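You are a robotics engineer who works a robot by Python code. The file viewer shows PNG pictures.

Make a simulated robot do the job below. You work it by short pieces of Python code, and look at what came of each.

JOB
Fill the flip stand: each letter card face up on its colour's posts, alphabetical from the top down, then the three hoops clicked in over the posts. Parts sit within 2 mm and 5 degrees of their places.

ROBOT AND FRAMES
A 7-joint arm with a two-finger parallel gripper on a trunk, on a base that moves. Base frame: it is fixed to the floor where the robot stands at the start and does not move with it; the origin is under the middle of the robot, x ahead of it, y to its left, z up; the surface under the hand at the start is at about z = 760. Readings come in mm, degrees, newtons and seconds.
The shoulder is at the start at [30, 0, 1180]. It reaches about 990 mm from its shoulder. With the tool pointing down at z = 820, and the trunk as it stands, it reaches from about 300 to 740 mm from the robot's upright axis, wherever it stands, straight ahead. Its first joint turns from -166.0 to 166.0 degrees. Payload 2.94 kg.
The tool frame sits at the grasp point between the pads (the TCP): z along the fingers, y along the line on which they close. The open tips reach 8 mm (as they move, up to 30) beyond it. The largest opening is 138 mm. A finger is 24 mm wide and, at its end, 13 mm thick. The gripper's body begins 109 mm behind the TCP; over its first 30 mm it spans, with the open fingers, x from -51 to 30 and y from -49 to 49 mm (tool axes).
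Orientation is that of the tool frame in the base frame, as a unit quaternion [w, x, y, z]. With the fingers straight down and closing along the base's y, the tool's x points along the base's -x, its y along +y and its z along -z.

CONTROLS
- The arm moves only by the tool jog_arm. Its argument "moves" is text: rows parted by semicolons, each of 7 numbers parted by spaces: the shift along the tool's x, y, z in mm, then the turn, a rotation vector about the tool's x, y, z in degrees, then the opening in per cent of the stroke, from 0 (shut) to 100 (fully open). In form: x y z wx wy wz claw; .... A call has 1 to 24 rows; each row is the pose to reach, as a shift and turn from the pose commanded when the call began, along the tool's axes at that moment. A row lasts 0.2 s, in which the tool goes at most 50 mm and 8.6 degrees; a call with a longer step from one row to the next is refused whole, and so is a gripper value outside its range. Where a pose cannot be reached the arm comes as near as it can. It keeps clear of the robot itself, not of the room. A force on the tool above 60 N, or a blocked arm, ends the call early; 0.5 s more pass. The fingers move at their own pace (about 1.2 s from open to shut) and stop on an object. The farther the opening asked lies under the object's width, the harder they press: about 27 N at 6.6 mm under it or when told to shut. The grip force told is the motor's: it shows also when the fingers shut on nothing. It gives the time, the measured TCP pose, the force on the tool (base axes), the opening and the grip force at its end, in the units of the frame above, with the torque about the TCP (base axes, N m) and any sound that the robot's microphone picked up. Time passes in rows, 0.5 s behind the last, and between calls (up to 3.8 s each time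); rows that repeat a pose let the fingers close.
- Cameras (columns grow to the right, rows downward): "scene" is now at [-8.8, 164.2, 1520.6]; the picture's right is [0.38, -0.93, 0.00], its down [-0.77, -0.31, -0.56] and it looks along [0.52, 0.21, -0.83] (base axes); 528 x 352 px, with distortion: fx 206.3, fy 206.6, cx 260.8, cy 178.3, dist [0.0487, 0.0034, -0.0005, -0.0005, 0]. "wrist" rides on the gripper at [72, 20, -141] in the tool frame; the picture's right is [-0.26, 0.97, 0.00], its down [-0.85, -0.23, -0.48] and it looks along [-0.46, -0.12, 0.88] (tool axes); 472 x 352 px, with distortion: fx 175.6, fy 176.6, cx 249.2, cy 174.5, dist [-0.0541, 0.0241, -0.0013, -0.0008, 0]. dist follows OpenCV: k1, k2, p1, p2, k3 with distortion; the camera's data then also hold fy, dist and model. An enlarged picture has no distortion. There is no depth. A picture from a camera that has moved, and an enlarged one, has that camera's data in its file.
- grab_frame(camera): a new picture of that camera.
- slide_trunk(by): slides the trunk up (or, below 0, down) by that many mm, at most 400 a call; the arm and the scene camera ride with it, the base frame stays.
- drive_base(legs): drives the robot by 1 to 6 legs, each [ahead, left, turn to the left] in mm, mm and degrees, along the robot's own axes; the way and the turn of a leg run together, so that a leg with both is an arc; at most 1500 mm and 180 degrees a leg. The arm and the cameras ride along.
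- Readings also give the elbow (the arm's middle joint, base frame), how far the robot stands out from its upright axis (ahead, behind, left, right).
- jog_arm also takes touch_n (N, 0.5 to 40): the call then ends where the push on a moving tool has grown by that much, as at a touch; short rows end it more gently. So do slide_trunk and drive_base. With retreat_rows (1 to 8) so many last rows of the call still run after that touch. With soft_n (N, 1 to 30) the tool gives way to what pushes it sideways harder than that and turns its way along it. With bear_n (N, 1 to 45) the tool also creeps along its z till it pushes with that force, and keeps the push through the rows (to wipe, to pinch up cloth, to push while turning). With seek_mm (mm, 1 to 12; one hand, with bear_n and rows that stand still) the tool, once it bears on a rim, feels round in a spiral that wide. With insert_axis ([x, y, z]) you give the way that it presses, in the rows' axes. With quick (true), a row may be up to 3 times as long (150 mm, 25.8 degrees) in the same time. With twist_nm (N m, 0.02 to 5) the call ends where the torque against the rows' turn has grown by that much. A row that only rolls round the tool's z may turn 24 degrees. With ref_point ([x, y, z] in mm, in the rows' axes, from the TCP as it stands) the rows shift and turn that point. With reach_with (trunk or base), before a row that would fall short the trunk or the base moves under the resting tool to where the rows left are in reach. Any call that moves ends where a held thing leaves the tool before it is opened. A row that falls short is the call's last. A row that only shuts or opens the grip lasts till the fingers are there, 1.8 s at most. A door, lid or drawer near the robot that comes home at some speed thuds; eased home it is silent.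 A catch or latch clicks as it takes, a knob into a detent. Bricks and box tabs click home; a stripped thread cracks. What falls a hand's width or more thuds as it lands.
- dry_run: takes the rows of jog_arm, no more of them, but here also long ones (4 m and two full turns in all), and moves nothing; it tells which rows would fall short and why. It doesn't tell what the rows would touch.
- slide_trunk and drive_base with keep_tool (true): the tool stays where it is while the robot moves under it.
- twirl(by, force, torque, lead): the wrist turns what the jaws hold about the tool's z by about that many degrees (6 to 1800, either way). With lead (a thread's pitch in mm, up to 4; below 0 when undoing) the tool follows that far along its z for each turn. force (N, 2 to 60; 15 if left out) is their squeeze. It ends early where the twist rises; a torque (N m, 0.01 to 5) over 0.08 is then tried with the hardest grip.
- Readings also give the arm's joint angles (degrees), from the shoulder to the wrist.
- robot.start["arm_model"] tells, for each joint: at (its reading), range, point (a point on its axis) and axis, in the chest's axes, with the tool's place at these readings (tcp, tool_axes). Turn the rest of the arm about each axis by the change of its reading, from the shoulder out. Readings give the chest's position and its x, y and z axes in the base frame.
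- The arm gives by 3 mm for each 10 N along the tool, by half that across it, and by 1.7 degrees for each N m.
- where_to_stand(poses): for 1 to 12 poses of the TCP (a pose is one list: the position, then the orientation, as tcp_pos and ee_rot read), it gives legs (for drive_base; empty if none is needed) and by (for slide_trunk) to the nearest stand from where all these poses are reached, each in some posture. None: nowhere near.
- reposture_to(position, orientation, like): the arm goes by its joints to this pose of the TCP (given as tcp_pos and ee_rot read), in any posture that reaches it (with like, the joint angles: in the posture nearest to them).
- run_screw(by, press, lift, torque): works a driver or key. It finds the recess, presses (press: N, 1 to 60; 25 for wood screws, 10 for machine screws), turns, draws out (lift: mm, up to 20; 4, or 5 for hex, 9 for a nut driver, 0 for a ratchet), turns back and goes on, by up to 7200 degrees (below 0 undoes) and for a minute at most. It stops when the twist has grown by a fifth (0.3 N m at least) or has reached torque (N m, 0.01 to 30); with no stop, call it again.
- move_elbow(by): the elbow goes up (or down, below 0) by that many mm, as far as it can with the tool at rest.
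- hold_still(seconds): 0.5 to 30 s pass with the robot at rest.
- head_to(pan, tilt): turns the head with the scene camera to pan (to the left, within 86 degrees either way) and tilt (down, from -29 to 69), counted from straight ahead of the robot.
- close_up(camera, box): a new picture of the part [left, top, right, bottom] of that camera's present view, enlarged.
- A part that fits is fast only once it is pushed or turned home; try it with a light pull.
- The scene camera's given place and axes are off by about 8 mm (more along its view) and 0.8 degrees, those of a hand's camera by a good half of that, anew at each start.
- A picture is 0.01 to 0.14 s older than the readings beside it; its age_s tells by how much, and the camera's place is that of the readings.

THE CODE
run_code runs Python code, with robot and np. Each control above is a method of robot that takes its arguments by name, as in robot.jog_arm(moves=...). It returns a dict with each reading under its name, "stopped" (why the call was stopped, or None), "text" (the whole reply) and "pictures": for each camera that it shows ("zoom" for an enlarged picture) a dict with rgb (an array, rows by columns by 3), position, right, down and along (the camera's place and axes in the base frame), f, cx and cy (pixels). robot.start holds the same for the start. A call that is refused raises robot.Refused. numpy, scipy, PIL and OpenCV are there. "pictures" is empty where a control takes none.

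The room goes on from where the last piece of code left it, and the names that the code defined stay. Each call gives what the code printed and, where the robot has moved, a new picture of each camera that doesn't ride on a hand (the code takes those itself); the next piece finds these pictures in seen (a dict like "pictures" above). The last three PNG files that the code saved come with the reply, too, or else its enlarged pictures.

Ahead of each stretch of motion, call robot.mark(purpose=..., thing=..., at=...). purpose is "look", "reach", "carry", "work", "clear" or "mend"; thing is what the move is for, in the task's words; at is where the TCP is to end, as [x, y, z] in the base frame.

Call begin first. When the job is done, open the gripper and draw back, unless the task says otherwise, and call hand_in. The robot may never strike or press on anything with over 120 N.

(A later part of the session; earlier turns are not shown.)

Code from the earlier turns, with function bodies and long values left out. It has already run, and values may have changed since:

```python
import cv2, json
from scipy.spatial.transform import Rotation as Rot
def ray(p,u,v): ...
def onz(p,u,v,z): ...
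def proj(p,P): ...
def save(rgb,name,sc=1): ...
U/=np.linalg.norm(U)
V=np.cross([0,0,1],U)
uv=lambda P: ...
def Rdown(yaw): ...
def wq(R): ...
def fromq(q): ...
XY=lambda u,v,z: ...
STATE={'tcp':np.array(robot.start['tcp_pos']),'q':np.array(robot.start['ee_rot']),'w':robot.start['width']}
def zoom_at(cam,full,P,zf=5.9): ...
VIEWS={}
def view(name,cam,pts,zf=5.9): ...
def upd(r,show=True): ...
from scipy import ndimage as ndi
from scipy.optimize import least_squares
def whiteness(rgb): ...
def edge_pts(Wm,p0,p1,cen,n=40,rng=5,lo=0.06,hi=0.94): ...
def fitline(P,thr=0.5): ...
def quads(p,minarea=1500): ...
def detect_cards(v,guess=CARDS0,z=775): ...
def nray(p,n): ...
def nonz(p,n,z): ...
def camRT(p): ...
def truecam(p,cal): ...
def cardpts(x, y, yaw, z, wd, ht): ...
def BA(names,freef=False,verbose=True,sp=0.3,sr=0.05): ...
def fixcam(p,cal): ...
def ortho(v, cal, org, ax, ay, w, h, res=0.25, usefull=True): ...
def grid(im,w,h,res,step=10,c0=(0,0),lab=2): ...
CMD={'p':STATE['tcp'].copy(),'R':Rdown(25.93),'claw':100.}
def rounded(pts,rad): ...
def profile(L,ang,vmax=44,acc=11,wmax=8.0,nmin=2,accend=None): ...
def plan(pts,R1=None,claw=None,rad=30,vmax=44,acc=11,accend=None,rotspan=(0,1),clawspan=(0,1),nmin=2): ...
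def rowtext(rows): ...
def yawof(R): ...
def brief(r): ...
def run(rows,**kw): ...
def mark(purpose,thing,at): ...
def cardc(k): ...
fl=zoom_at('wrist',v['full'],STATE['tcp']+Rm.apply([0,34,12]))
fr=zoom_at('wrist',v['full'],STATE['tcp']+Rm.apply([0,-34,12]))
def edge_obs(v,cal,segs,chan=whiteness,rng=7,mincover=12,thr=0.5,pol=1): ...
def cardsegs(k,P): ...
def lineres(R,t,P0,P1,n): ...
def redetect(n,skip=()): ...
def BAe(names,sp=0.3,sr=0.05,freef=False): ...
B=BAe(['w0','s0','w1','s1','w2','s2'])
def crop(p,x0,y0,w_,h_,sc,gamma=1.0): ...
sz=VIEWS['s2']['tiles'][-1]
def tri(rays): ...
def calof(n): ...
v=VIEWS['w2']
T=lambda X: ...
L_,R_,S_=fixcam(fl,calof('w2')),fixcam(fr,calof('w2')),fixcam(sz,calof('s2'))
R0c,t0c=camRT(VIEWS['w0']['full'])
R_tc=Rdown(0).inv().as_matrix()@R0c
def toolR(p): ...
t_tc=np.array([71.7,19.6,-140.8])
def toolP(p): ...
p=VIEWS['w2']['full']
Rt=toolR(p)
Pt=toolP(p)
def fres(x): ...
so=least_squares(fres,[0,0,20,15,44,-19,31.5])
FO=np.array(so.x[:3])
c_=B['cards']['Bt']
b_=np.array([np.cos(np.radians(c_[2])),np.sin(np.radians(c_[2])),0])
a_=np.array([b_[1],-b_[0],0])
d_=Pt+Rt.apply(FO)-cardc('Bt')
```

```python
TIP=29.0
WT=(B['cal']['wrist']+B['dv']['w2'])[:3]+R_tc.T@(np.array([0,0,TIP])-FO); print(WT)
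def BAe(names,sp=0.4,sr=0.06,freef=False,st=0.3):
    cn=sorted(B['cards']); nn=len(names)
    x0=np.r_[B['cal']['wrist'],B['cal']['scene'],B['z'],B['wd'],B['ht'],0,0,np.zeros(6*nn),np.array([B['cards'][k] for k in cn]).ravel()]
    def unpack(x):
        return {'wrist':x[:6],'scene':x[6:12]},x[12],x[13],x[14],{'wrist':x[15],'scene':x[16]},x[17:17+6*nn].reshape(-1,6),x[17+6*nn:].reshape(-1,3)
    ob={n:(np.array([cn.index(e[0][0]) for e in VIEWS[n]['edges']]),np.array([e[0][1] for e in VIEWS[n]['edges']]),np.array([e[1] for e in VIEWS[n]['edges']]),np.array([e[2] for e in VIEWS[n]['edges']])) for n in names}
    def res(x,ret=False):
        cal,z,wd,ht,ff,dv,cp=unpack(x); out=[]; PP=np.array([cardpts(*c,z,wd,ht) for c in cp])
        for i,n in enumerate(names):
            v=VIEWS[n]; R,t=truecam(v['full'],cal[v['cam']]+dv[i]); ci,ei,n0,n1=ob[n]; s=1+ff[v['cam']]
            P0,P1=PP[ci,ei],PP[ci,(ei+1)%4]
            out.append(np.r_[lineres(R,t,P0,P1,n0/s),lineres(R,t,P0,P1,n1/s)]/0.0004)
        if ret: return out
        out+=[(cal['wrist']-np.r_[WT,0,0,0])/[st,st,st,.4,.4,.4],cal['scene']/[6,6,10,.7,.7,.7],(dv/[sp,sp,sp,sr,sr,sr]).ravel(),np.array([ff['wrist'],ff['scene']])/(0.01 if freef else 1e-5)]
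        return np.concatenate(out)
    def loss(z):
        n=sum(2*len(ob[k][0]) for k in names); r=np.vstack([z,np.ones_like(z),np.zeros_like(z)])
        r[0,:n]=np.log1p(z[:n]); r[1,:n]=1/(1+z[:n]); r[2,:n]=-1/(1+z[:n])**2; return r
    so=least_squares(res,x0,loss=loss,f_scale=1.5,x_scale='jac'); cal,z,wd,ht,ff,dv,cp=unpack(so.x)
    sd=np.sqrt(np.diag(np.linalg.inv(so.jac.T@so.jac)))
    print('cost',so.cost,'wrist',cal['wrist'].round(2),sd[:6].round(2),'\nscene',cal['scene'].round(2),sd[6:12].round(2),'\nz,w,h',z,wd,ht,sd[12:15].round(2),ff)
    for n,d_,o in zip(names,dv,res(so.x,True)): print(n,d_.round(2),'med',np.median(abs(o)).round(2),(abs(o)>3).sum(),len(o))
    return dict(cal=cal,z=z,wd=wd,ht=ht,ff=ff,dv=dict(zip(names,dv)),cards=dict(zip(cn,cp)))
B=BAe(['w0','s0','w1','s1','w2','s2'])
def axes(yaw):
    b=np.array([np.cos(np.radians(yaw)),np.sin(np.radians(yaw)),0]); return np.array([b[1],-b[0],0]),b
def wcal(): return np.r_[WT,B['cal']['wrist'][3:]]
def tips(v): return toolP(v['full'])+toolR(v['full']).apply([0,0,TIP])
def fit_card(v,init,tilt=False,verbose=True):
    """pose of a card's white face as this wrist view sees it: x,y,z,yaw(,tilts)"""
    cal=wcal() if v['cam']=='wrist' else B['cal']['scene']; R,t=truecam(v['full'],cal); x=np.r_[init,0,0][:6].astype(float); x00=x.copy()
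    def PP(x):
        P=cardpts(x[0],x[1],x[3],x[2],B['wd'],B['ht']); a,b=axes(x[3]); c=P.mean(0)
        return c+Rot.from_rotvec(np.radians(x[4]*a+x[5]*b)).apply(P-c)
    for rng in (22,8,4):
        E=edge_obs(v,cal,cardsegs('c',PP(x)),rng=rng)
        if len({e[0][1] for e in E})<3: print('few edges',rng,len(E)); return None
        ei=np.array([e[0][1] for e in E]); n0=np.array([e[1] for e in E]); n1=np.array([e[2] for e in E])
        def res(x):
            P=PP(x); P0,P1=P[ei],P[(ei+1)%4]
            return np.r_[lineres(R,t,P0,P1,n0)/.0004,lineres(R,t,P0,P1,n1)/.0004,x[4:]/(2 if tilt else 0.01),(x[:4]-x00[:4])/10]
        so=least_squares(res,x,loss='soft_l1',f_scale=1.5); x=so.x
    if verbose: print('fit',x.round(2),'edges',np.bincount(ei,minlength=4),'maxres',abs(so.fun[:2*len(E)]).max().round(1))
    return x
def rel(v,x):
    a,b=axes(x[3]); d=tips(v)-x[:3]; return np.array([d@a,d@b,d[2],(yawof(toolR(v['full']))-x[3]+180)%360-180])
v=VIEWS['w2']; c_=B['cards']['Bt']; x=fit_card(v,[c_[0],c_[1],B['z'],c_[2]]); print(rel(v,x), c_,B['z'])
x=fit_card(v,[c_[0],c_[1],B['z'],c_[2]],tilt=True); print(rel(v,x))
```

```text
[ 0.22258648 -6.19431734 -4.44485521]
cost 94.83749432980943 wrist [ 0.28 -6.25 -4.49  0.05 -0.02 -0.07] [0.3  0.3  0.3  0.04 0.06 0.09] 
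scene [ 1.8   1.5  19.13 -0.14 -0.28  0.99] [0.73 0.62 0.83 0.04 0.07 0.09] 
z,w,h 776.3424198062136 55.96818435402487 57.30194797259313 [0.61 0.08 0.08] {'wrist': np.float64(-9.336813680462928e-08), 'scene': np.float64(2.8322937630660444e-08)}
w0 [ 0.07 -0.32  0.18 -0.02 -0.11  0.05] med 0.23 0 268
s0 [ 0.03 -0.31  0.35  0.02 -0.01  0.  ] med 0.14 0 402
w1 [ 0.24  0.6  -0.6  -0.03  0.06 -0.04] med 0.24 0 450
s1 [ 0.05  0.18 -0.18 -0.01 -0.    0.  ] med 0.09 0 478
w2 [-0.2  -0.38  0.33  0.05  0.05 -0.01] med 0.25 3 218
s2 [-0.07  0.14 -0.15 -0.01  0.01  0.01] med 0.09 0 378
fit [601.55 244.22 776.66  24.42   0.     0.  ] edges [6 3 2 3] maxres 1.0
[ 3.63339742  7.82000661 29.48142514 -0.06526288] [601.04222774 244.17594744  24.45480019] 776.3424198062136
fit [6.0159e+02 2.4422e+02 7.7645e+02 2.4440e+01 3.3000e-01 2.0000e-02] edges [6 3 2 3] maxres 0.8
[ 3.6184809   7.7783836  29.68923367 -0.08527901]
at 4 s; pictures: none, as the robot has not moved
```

```python
def pct(wmm): return wmm/137.9*100
def goal(v,tip,yaw):
    """commanded pose that brings the tips, as seen from view v, to tip / yaw"""
    p=v['full']; return CMD['p']+np.array(tip)+[0,0,TIP]-toolP(p), Rdown(yaw)*toolR(p).inv()*CMD['R']
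def oncard(x,a0,b0,dz):
    a,b=axes(x[3]); return x[:3]+a*a0+b*b0+[0,0,dz]
def handview(name,extra=(),zf=3.2):
    r=robot.grab_frame(camera='wrist'); full=r['pictures']['wrist']; Rt=toolR(full); Pt=toolP(full)
    pts=[Pt+Rt.apply([0,0,TIP])]; tl=[zoom_at('wrist',full,pts[0],zf)]
    tl+=[zoom_at('wrist',full,P,z_) for P,z_ in extra]
    v={'cam':'wrist','full':full,'tiles':tl,'tcp':STATE['tcp'].copy(),'q':STATE['q'].copy(),'w':STATE['w'],'cmd':(CMD['p'].copy(),CMD['R'])}
    VIEWS[name]=v; print(name,'tool',Pt.round(2),'-cmd',(Pt-CMD['p']).round(2),'yaw',round(yawof(Rt),2),'tilt',(Rt*Rdown(yawof(Rt)).inv()).as_rotvec(degrees=True)[:2].round(2)); return v
x=fit_card(v,[c_[0],c_[1],B['z'],c_[2]])
P,R=goal(v,oncard(x,-1.0,0.5,5),x[3])
r=run(plan([P],R,claw=pct(60.3),acc=6))
v=handview('w3',[(oncard(x,-25,10,0),5.9),(oncard(x,25,10,0),5.9)])
x=fit_card(v,x[:4]); print(rel(v,x))
save(v['tiles'][0]['rgb'],'a.png',2); save(np.hstack([v['tiles'][2]['rgb'],v['tiles'][1]['rgb']]),'b.png',1.5)
```

```text
fit [601.55 244.22 776.66  24.42   0.     0.  ] edges [6 3 2 3] maxres 1.0
t 5.3 tcp [603.9, 247.6, 809.9] err [ 1.59  0.7  -0.62] rot err [ 0.07  0.23 -0.2 ] F [0.2, 0.7, -0.4] w 60.2 grip 0.2 stop None
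    ["joints allow a turn about the tool's z of: [220.0, -220.0]"]
w3 tool [602.61 247.24 809.5 ] -cmd [ 0.3   0.34 -1.02] yaw 24.49 tilt [0.18 0.03]
fit [601.27 245.64 774.43  24.49   0.     0.  ] edges [3 2 2 2] maxres 1.3
[-9.92699639e-01  1.90960536e+00  6.07107258e+00  5.42749676e-03]
at 5 s; pictures: scene, a.png, b.png
```

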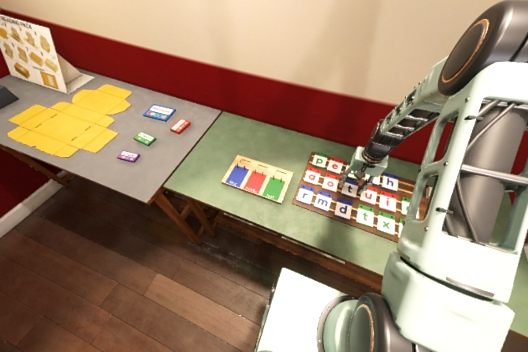

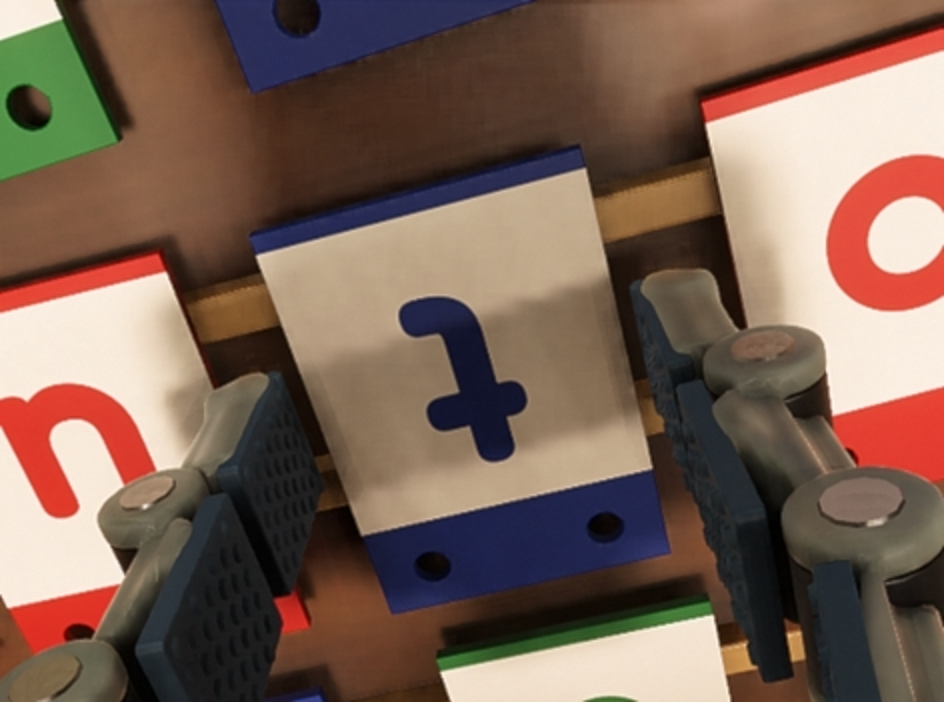

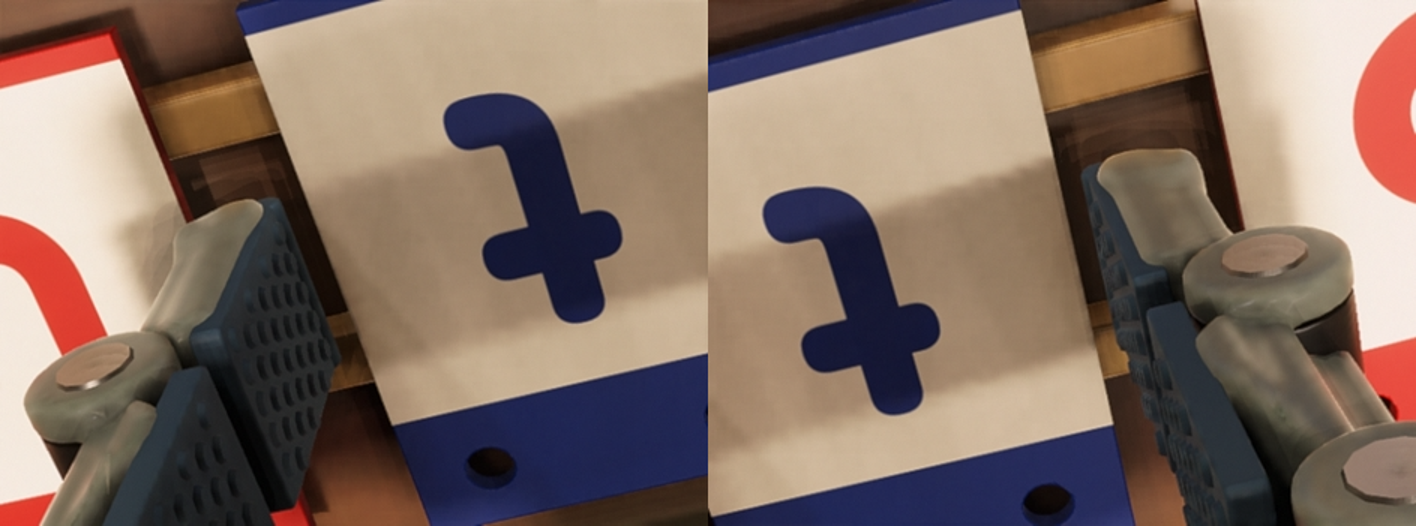

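```python
v['tiles']+=[zoom_at('wrist',v['full'],cardc(k),3.2) for k in ['Ro','Ru','Bd','Gt','Bm','Gd','Ri','Gx','Ra','Gp','Gg']]
print(redetect('w3'))
B=BAe(['w0','s0','w1','s1','w2','s2','w3'],sp=0.8,sr=0.12)
def truetool(n):
    R,t=truecam(VIEWS[n]['full'],calof(n)); Rc=Rot.from_rotvec(B['cal']['wrist'][3:],degrees=True).as_matrix()
    Rt=Rot.from_matrix(R@Rc.T@R_tc.T); return t-Rt.apply(t_tc+R_tc@WT),Rt
for n in ('w0','w1','w2','w3'):
    P,Rt=truetool(n); print(n,P.round(2),round(yawof(Rt),2),(Rt*Rdown(yawof(Rt)).inv()).as_rotvec(degrees=True)[:2].round(2))
print('cmd',CMD['p'],yawof(CMD['R']),(CMD['R']*Rdown(yawof(CMD['R'])).inv()).as_rotvec(degrees=True))
```

```text
78
cost 100.37638832612525 wrist [ 0.23 -6.19 -4.46  0.04 -0.01 -0.12] [0.3  0.3  0.3  0.06 0.09 0.14] 
scene [ 1.27  1.77 17.82 -0.15 -0.31  0.93] [1.18 0.91 1.38 0.07 0.11 0.14] 
z,w,h 775.0814014153399 56.124689643005865 57.4551783207319 [0.84 0.12 0.13] {'wrist': np.float64(-3.40380130406017e-08), 'scene': np.float64(-6.354865103330724e-09)}
w0 [-0.18 -0.38  0.15 -0.01 -0.1   0.04] med 0.24 0 268
s0 [ 0.16 -0.33  0.34  0.01 -0.    0.01] med 0.14 0 402
w1 [ 0.48  0.74 -0.57 -0.    0.09 -0.05] med 0.24 0 450
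s1 [ 0.04  0.22 -0.16 -0.   -0.01  0.01] med 0.09 0 478
w2 [ 0.34 -0.5   1.04  0.06  0.07 -0.02] med 0.23 3 218
s2 [-0.18  0.14 -0.07 -0.01  0.01  0.01] med 0.09 0 378
w3 [-0.56  0.19 -0.73 -0.04 -0.06  0.02] med 0.27 0 156
w0 [ 431.46  -29.17 1065.82] -0.08 [-0.07  0.  ]
w1 [ 523.05  172.45 1066.1 ] 25.84 [-0.09 -0.04]
w2 [610.08 244.76 833.92] 24.41 [-0.11  0.24]
w3 [602.64 246.49 810.3 ] 24.44 [ 0.14 -0.02]
cmd [602.30623768 246.89929757 810.51882678] 24.68646859535788 [ 1.57803485e-01 -1.79257868e-01  1.36787995e-04]
at 5 s; pictures: 109_zoom.png, 110_zoom.png, 111_zoom.png
```

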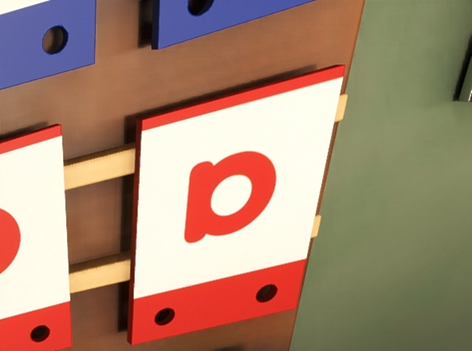

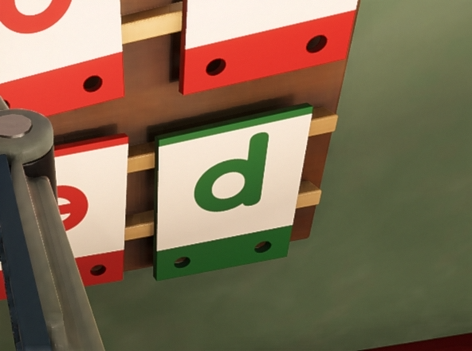

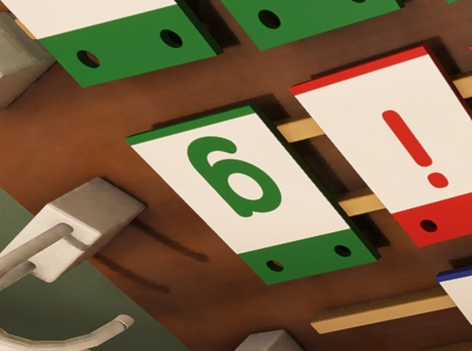

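```python
x=fit_card(v,x[:4]); print(rel(v,x))
P,R=goal(v,oncard(x,-1.0,0.7,-5.0),x[3])
r=run(plan([P],CMD['R'],acc=3,vmax=5),touch_n=4)
v=handview('w4',[(oncard(x,-25,10,0),5.9),(oncard(x,25,10,0),5.9)])
x=fit_card(v,x[:4]); print(rel(v,x).round(2))
save(np.hstack([v['tiles'][2]['rgb'],v['tiles'][1]['rgb']]),'b.png',1.5)
```

```text
fit [601.44 245.68 774.07  24.55   0.     0.  ] edges [6 4 4 3] maxres 1.5
[-1.02397593  1.73675057  6.43026605 -0.05380675]
t 6.4 tcp [603.1, 248.2, 798.2] err [ 1.74  1.66 -0.89] rot err [ 0.07  0.23 -0.2 ] F [-0.2, -0.6, 0.3] w 60.2 grip 0.0 stop None
    ["joints allow a turn about the tool's z of: [220.0, -220.0]"]
w4 tool [601.55 246.95 798.14] -cmd [ 0.19  0.42 -0.95] yaw 24.44 tilt [0.06 0.06]
fit [601.26 246.07 774.27  24.48   0.     0.  ] edges [3 2 2 2] maxres 0.9
[-0.73  0.61 -5.13 -0.04]
at 6 s; pictures: scene, b.png
```

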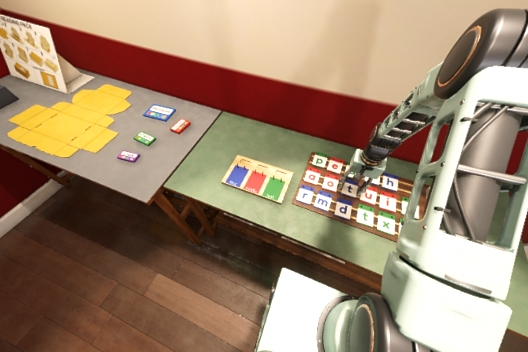

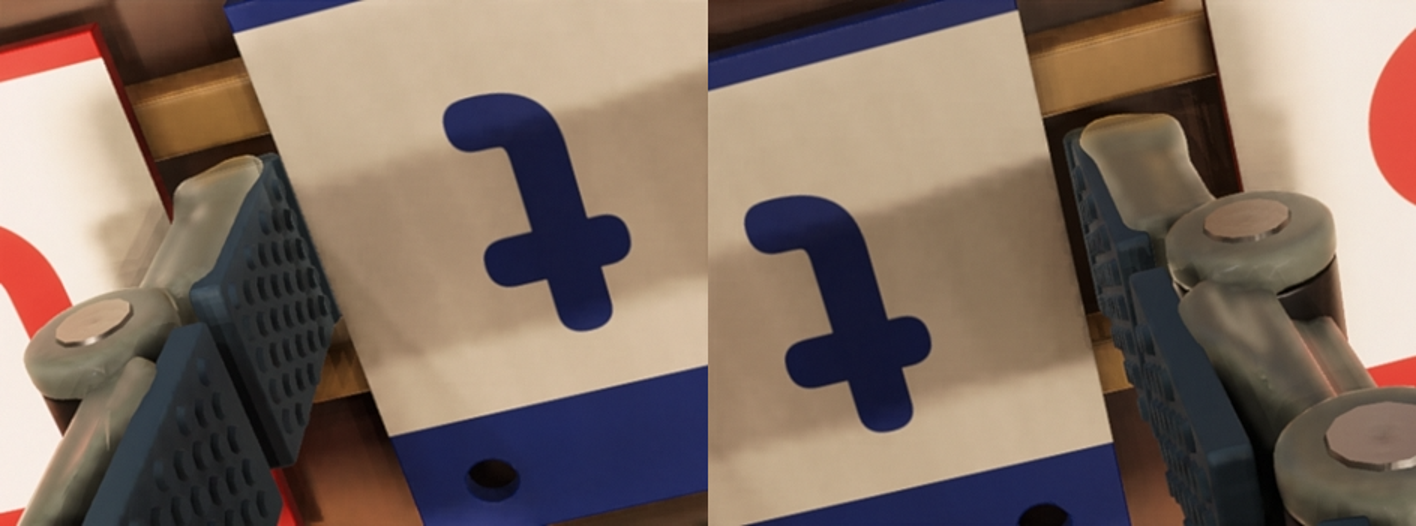

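```python
v=view('s3','scene',[XY(-400,570,775),XY(-260,570,775),cardc('Bm'),cardc('Re')]); redetect('s3',skip=('Bt',))
ims=[]
for n in ('s0','s3','w1'):
    im=ortho(VIEWS[n],calof(n),XY(-330,575,772),U,V,300,190,0.25); save(grid(im,300,190,0.25,10,(-330,575)),'st_%s.png'%n)
```

```text
at 6 s; pictures: st_s0.png, st_s3.png, st_w1.png
```

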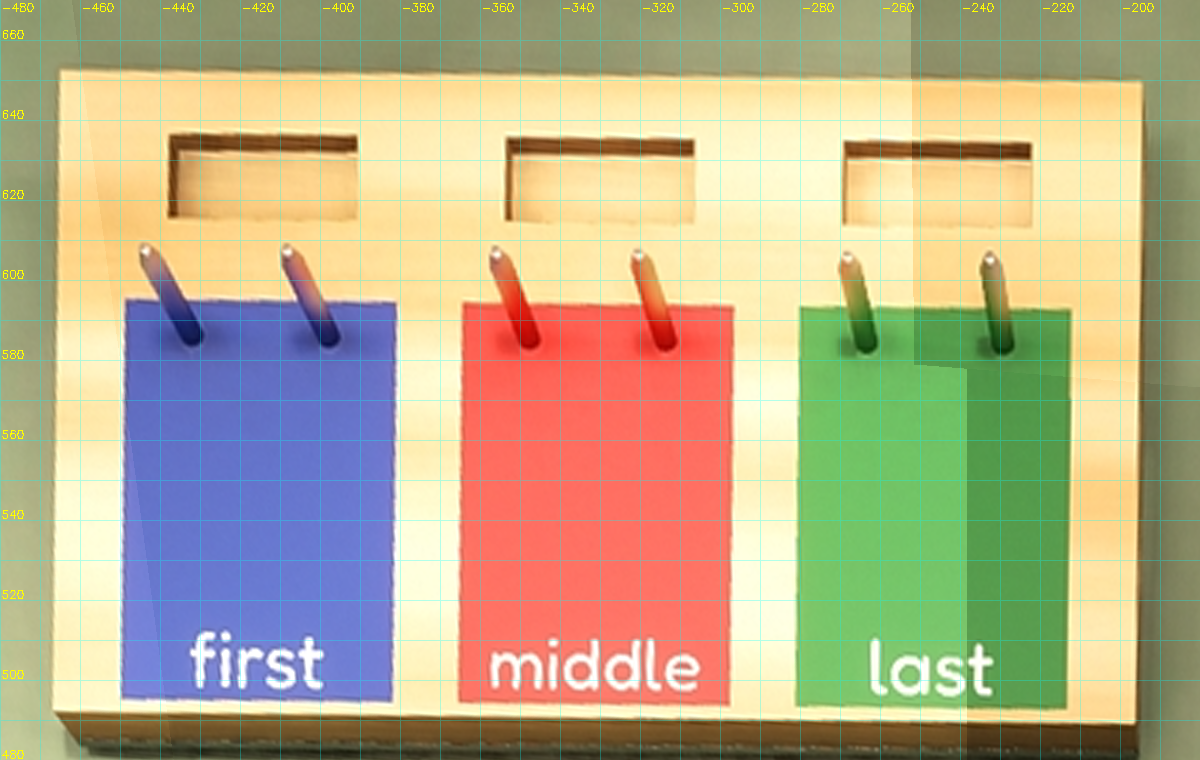

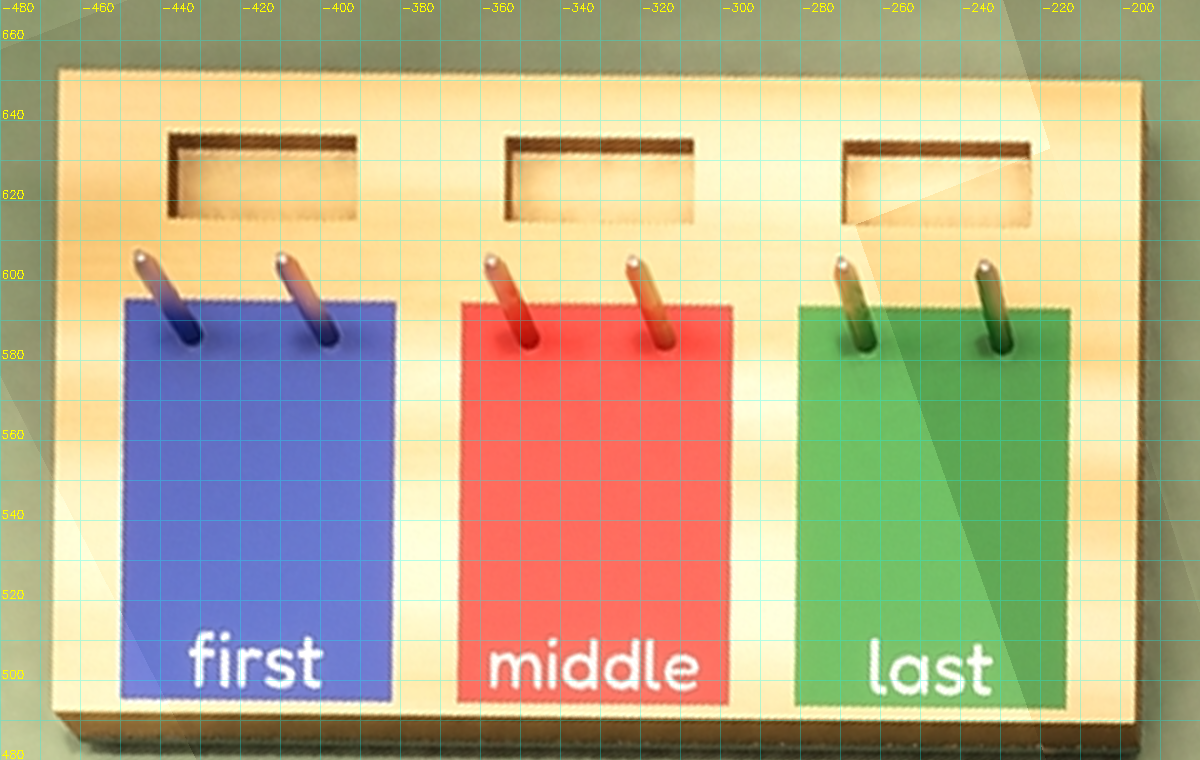

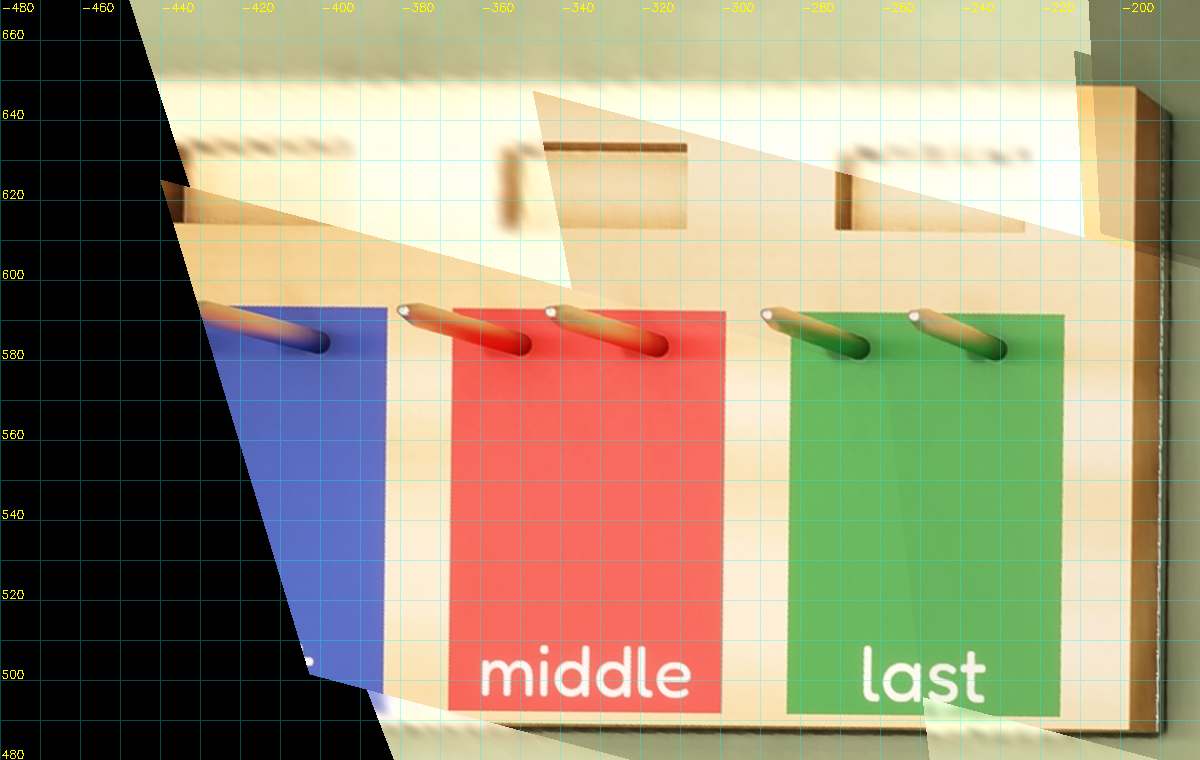

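```python
minRG=lambda rgb: rgb[...,:2].astype(float).min(2)
o_=XY(-333,584,775); ST0=np.array([o_[0],o_[1],775,25.2,84,33.8,99.5])   # x,y,z,yaw,pitch,half width,length ; origin 9.3 below the field's top edge
COL={'B':-1,'R':0,'G':1}
def stand_field(s,i):
    a,b=axes(s[3]); o=np.array(s[:3])+a*s[4]*i
    return np.array([o+a*sx*s[5]+b*sy for sx,sy in [(-1,9.3),(1,9.3),(1,9.3-s[6]),(-1,9.3-s[6])]])
def stand_edges(v,cal,s,rng=8):
    segs=[]
    for i in (-1,0,1): segs+=cardsegs(i,stand_field(s,i))
    return edge_obs(v,cal,segs,chan=minRG,pol=-1,rng=rng)
B['stand']=ST0
for n in ('w0','s0','w1','s1','s3'):
    VIEWS[n]['sedges']=stand_edges(VIEWS[n],calof(n),ST0); print(n,len(VIEWS[n]['sedges']))
def BAe(names,sp=0.8,sr=0.1,st=0.3,quiet=False):
    cn=sorted(B['cards']); nn=len(names); K=22
    x0=np.r_[B['cal']['wrist'],B['cal']['scene'],B['z'],B['wd'],B['ht'],B['stand'],np.array([B['dv'].get(n,np.zeros(6)) for n in names]).ravel(),np.array([B['cards'][k] for k in cn]).ravel()]
    def unpack(x):
        return {'wrist':x[:6],'scene':x[6:12]},x[12],x[13],x[14],x[15:22],x[K:K+6*nn].reshape(-1,6),x[K+6*nn:].reshape(-1,3)
    ob={}
    for n in names:
        E=VIEWS[n].get('edges',[]); S=VIEWS[n].get('sedges',[])
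        ob[n]=(np.array([cn.index(e[0][0]) for e in E]+[len(cn)+1+e[0][0] for e in S]),np.array([e[0][1] for e in E+S]),np.array([e[1] for e in E+S]),np.array([e[2] for e in E+S]))
    def res(x,ret=False):
        cal,z,wd,ht,s,dv,cp=unpack(x); out=[]; PP=np.array([cardpts(*c,z,wd,ht) for c in cp]+[stand_field(s,i) for i in (-1,0,1)])
        for i,n in enumerate(names):
            v=VIEWS[n]; R,t=truecam(v['full'],cal[v['cam']]+dv[i]); ci,ei,n0,n1=ob[n]
            P0,P1=PP[ci,ei],PP[ci,(ei+1)%4]
            out.append(np.r_[lineres(R,t,P0,P1,n0),lineres(R,t,P0,P1,n1)]/0.0004)
        if ret: return out
        out+=[(cal['wrist']-np.r_[WT,0,0,0])/[st,st,st,.4,.4,.4],cal['scene']/[6,6,10,.7,.7,.7],(dv/[sp,sp,sp,sr,sr,sr]).ravel()]
        return np.concatenate(out)
    def loss(z):
        n=sum(2*len(ob[k][0]) for k in names); r=np.vstack([z,np.ones_like(z),np.zeros_like(z)])
        r[0,:n]=np.log1p(z[:n]); r[1,:n]=1/(1+z[:n]); r[2,:n]=-1/(1+z[:n])**2; return r
    so=least_squares(res,x0,loss=loss,f_scale=1.5,x_scale='jac'); cal,z,wd,ht,s,dv,cp=unpack(so.x)
    sd=np.sqrt(np.diag(np.linalg.inv(so.jac.T@so.jac)))
    print('cost',round(so.cost,1),'wrist',cal['wrist'].round(2),sd[:6].round(2),'\nscene',cal['scene'].round(2),'\nz,w,h',np.round([z,wd,ht],2),sd[12:15].round(2),'\nstand',s.round(2),sd[15:22].round(2))
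    if not quiet:
        for n,d_,o in zip(names,dv,res(so.x,True)): print(n,d_.round(2),'med',np.median(abs(o)).round(2),(abs(o)>3).sum(),len(o))
    return dict(cal=cal,z=z,wd=wd,ht=ht,stand=s,dv=dict(zip(names,dv)),cards=dict(zip(cn,cp)))
np.set_printoptions(suppress=True,linewidth=160)
NAMES=['w0','s0','w1','s1','w2','s2','w3','s3']
B=BAe(NAMES)
def SP(i,a0,b0,z0,s=None):
    s=B['stand'] if s is None else s; a,b=axes(s[3]); return np.array(s[:3])+a*(s[4]*i+a0)+b*b0+[0,0,z0]
def inS(X,i=0,s=None):
    s=B['stand'] if s is None else s; a,b=axes(s[3]); d=X-SP(i,0,0,0,s); return np.array([d@a,d@b,d[2]])
def find_tip(v,cal,P,rad=7):
    out=[]
    for p in v['tiles']:
        q=fixcam(p,cal); c=proj(q,P)[0]; H,Wd=p['rgb'].shape[:2]
        if not(rad+4<c[0]<Wd-rad-4 and rad+4<c[1]<H-rad-4): continue
        x0,y0=int(c[0])-rad,int(c[1])-rad; im=ndi.gaussian_filter(p['rgb'][...,2].astype(float),0.8)[y0:y0+2*rad+1,x0:x0+2*rad+1]
        j=np.unravel_index(np.argmax(im),im.shape); m=im>im.max()-0.4*(im.max()-np.percentile(im,30)); lab,_=ndi.label(m); cy,cx=ndi.center_of_mass(lab==lab[j])
        out.append(ray(q,x0+cx,y0+cy))
    return out
for i in (-1,0,1):
    for sa in (-17,17):
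        rs=[]
        for n in ('w0','s0','w1','s1','s3'): rs+=find_tip(VIEWS[n],calof(n),SP(i,sa,0,31.5),rad=4 if n[0]=='s' else 6)
        X,er=tri(rs); print(i,sa,inS(X,i).round(2),er)
```

```text
w0 0
s0 25
w1 9
s1 26
s3 26
cost 563.5 wrist [ 0.23 -6.19 -4.46  0.04 -0.01 -0.12] [0.3  0.3  0.3  0.05 0.09 0.14] 
scene [ 1.27  1.77 17.82 -0.15 -0.31  0.93] 
z,w,h [775.08  56.12  57.46] [0.84 0.12 0.12] 
stand [379.23 550.94 770.38  25.56  84.39  33.81  98.68] [1926533.03  921350.12       4.88       0.22       0.58       0.23 2135512.87]
w0 [-0.18 -0.38  0.15 -0.01 -0.1   0.04] med 0.24 0 268
s0 [ 0.16 -0.33  0.34  0.01 -0.    0.01] med 0.15 26 452
w1 [ 0.48  0.74 -0.57 -0.    0.09 -0.05] med 0.25 16 468
s1 [ 0.04  0.22 -0.16 -0.   -0.01  0.01] med 0.1 26 530
w2 [ 0.34 -0.5   1.04  0.06  0.07 -0.02] med 0.23 3 218
s2 [-0.18  0.14 -0.07 -0.01  0.01  0.01] med 0.09 0 378
w3 [-0.56  0.19 -0.73 -0.04 -0.06  0.02] med 0.27 0 156
s3 [ 0.  0. -0. -0.  0.  0.] med 0.76 26 168
-1 -17 [-15.21   2.48  33.86] [0.38, 0.11, 0.21, 0.13, 0.21, 0.36]
-1 17 [18.42  2.89 33.11] [0.13, 0.17, 0.12, 0.14, 0.19, 0.05]
0 -17 [-19.57   1.86  29.49] [0.18, 0.19, 0.99, 0.19, 0.33, 0.61, 0.11]
0 17 [14.65  2.19 29.45] [0.34, 0.11, 0.73, 0.27, 0.42, 0.28, 0.19]
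1 -17 [-18.9    1.88  30.49] [0.42, 0.86, 0.3, 0.46, 0.51, 0.02, 0.29, 0.78]
1 17 [16.04  1.45 31.82] [0.38, 0.32, 2.67, 0.3, 1.17, 1.14, 2.34, 0.98, 1.2, 0.67]
at 6 s; pictures: none, as the robot has not moved
```

```python
def sres(s,names,cals=None):
    PP=np.array([stand_field(s,i) for i in (-1,0,1)]); out=[]
    for n in names:
        v=VIEWS[n]; S=v['sedges']; R,t=truecam(v['full'],calof(n)); ci=np.array([e[0][0]+1 for e in S]); ei=np.array([e[0][1] for e in S])
        for j in (1,2): out.append(lineres(R,t,PP[ci,ei],PP[ci,(ei+1)%4],np.array([e[j] for e in S]))/.0004)
    return np.concatenate(out)
so=least_squares(sres,ST0,args=(['s0','w1','s1','s3'],),loss='soft_l1'); print(so.x.round(2),np.percentile(abs(so.fun),[50,90,100]))
B['stand']=so.x
for n in ('w0','s0','w1','s1','s3'):
    VIEWS[n]['sedges']=stand_edges(VIEWS[n],calof(n),so.x,rng=5); print(n,len(VIEWS[n]['sedges']),len(VIEWS[n]['edges']))
B=BAe(NAMES)
for i in (-1,0,1):
    for sa in (-17,17):
        rs=[]
        for n in ('w0','s0','w1','s1','s3'): rs+=find_tip(VIEWS[n],calof(n),SP(i,sa,0,30),rad=4 if n[0]=='s' else 6)
        X,er=tri(rs); print(i,sa,inS(X,i).round(2),er)
```

```text
[381.13 550.09 775.61  25.14  83.88  33.8   99.61] [0.20220317 0.57349929 0.93428944]
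w0 1 134
s0 24 201
w1 13 225
s1 26 239
s3 26 58
cost 106.3 wrist [ 0.24 -6.19 -4.46  0.04 -0.02 -0.11] [0.3  0.3  0.3  0.05 0.08 0.14] 
scene [ 1.28  1.82 17.74 -0.15 -0.31  0.94] 
z,w,h [775.08  56.13  57.46] [0.83 0.12 0.12] 
stand [381.26 550.17 775.29  25.13  83.92  33.84  99.63] [1.11 0.98 0.84 0.15 0.19 0.08 0.23]
w0 [-0.2  -0.36  0.14 -0.01 -0.09  0.04] med 0.23 0 270
s0 [ 0.19 -0.36  0.39  0.01 -0.    0.  ] med 0.14 0 450
w1 [ 0.6   0.67 -0.57 -0.01  0.07 -0.05] med 0.23 0 476
s1 [ 0.07  0.19 -0.13  0.   -0.01  0.  ] med 0.1 0 530
w2 [ 0.31 -0.47  1.05  0.06  0.08 -0.02] med 0.23 3 218
s2 [-0.18  0.11 -0.   -0.01  0.01  0.01] med 0.09 0 378
w3 [-0.6   0.23 -0.72 -0.03 -0.06  0.02] med 0.26 0 156
s3 [-0.05  0.09 -0.14 -0.01  0.    0.01] med 0.11 0 168
-1 -17 [-16.92   0.3   29.11] [0.07, 0.11, 0.16, 0.04, 0.06, 0.15]
-1 17 [15.68  2.49 25.96] [0.1, 0.09, 0.05, 0.08, 0.12, 0.03]
0 -17 [-17.73   1.05  29.44] [0.79, 1.03, 0.84, 0.95, 0.85, 1.41, 1.1]
0 17 [16.26  1.34 30.18] [0.55, 0.62, 1.32, 0.76, 0.5, 0.6, 0.18]
1 -17 [-17.75   1.44  30.06] [0.6, 0.79, 1.45, 0.76, 0.38, 1.55, 0.09, 0.88]
1 17 [16.33  1.22 29.81] [1.09, 0.76, 1.54, 1.48, 1.07, 0.41, 0.75, 1.49, 0.9, 0.98, 1.06]
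at 6 s; pictures: none, as the robot has not moved
```

```python
a,b=axes(B['stand'][3]); rowsim=[]
for z_ in (0,31):
    ims=[]
    for n in ('w1','s3'):
        im=ortho(VIEWS[n],calof(n),SP(1,0,0,z_),a,b,60,30,0.09,usefull=False); ims.append(grid(im,60,30,0.09,2,(0,0),lab=2))
    rowsim.append(np.hstack(ims))
save(np.vstack(rowsim),'a.png')
```

```text
at 6 s; pictures: a.png
```

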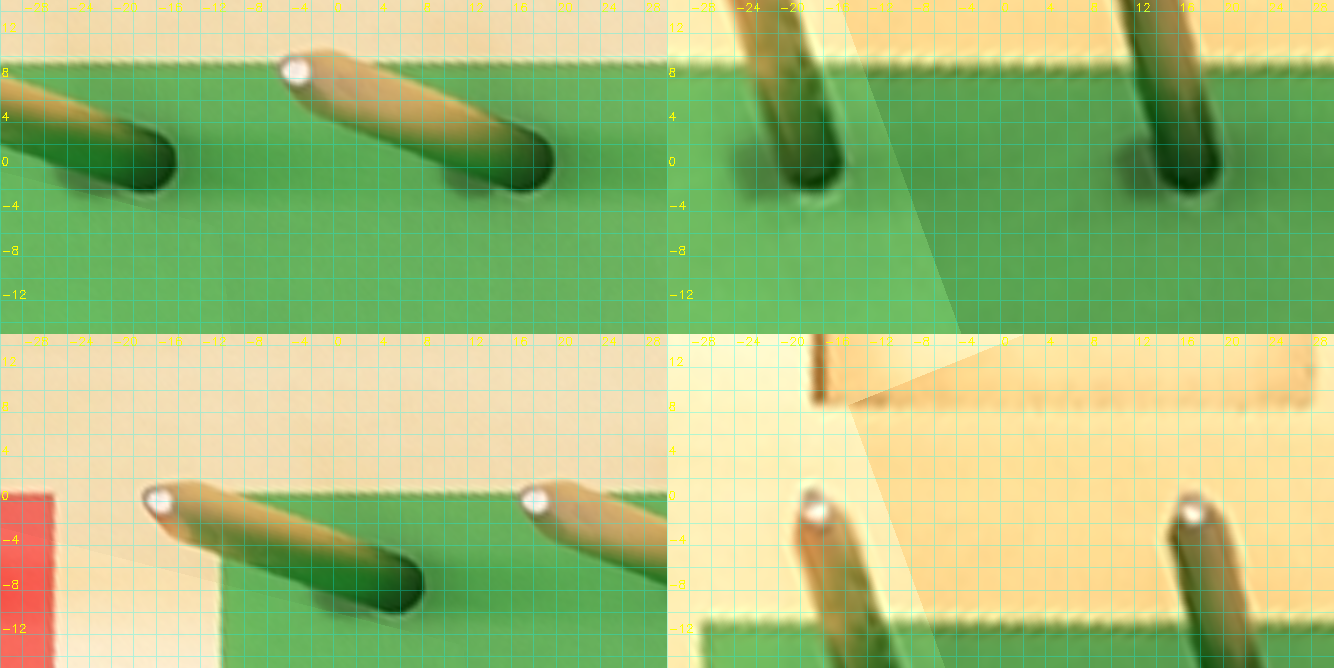

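```python
def grip(wmm,n=2): return run([(CMD['p'],CMD['R'],pct(wmm))]*n)
r=grip(50.5,2)
v=handview('w5',[(oncard(x,-25,10,0),5.9),(oncard(x,25,10,0),5.9)])
x=fit_card(v,x[:4],tilt=True); print(rel(v,x).round(2))
save(np.hstack([v['tiles'][2]['rgb'],v['tiles'][1]['rgb']]),'b.png',1.5)
```

```text
t 7.5 tcp [603.5, 248.0, 798.4] err [ 2.14  1.46 -0.69] rot err [ 0.07  0.23 -0.2 ] F [1.2, -0.6, 0.3] w 55.5 grip 15.5 stop None
    ['mean force: [0.31, 0.16, 0.18]', "joints allow a turn about the tool's z of: [220.0, -220.0]"]
w5 tool [601.98 246.68 798.36] -cmd [ 0.62  0.14 -0.73] yaw 24.44 tilt [0.06 0.04]
fit [601.64 245.78 774.12  24.53   0.29   0.03] edges [3 2 2 2] maxres 1.0
[-0.72  0.67 -4.76 -0.09]
at 8 s; pictures: scene, b.png
```

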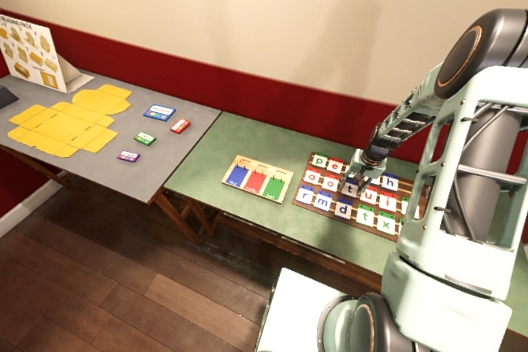

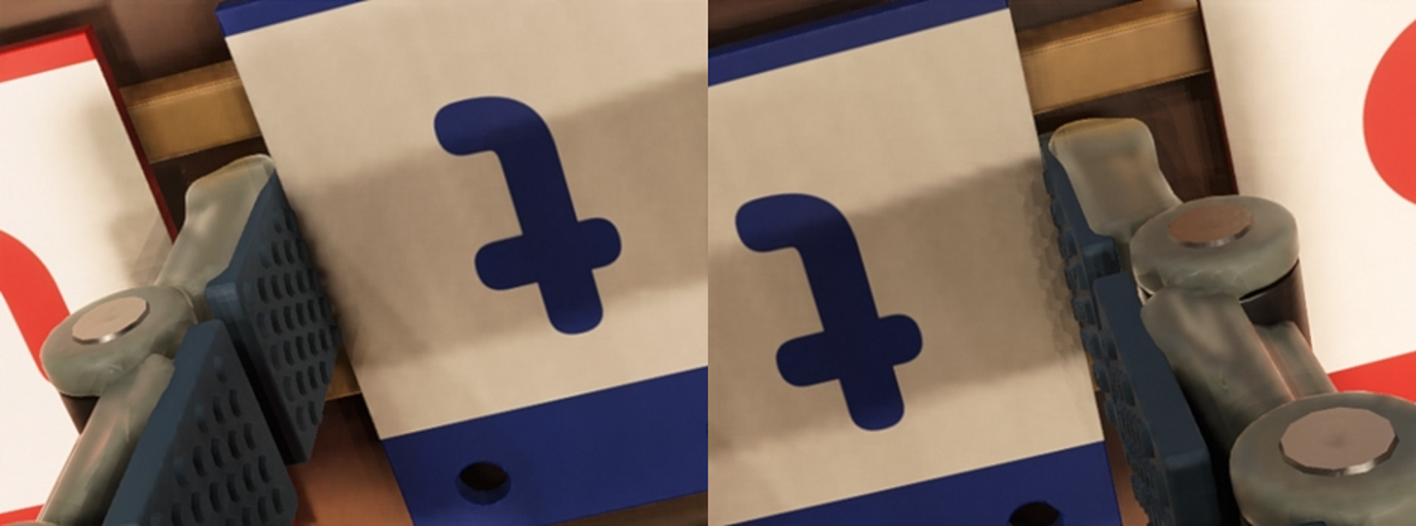

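```python
TH=3.3; HB=38.85; PB=0.45; PH=29.3
ROFF=CMD['R']*Rdown(24.46).inv()     # command = ROFF * wanted
print(ROFF.as_rotvec(degrees=True))
def carry_rows(P,R,lift=14,top=None,claw=None,**kw):
    p0=CMD['p']; top=max(p0[2],P[2])+22 if top is None else top
    return plan([[p0[0],p0[1],top],[P[0],P[1],top],P],R,claw=claw,rad=[(top-p0[2]-lift,90),(90,top-P[2]-3)],**kw)
re_=rel(v,x); sy=B['stand'][3]
tip=SP(-1,re_[0],PB-HB+re_[1],PH+8+TH+re_[2]); P=tip+[0,0,TIP]
rows=carry_rows(P,ROFF*Rdown(sy+re_[3]),acc=9); print(len(rows),np.array([q[0] for q in rows]).round(0))
print(robot.dry_run(moves=rowtext(rows))['text'])
mark('carry','blue letter card t',P-[0,0,35])
r=run(rows)
def standview(name,i):
    return handview(name,[(SP(j,0,b_,0),3.0) for j in (-1,0,1) for b_ in (15,-65)])
v=standview('p1',-1)
save(v['full']['rgb'],'a.png',2); save(v['tiles'][0]['rgb'],'b.png',2)
```

```text
[ 0.15744901 -0.1795695   0.22660506]
17 [[601. 247. 804.]
 [601. 247. 818.]
 [596. 253. 838.]
 [580. 273. 855.]
 [556. 303. 862.]
 [530. 336. 862.]
 [504. 368. 862.]
 [478. 401. 862.]
 [452. 433. 862.]
 [426. 466. 862.]
 [400. 499. 862.]
 [375. 531. 862.]
 [350. 562. 862.]
 [331. 586. 859.]
 [318. 603. 854.]
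 [311. 611. 845.]
 [311. 611. 840.]]
every row is in reach
t 11.4 tcp [314.0, 612.2, 840.5] err [2.84 1.42 0.38] rot err [ 0.09  0.12 -0.19] F [0.4, -1.1, 0.1] w 55.5 grip 16.2 stop None
    ["joints allow a turn about the tool's z of: [150.0, -250.0]"]
p1 tool [313.16 611.63 840.04] -cmd [ 2.    0.85 -0.08] yaw 24.84 tilt [ 0.24 -0.15]
at 11 s; pictures: scene, a.png, b.png
```

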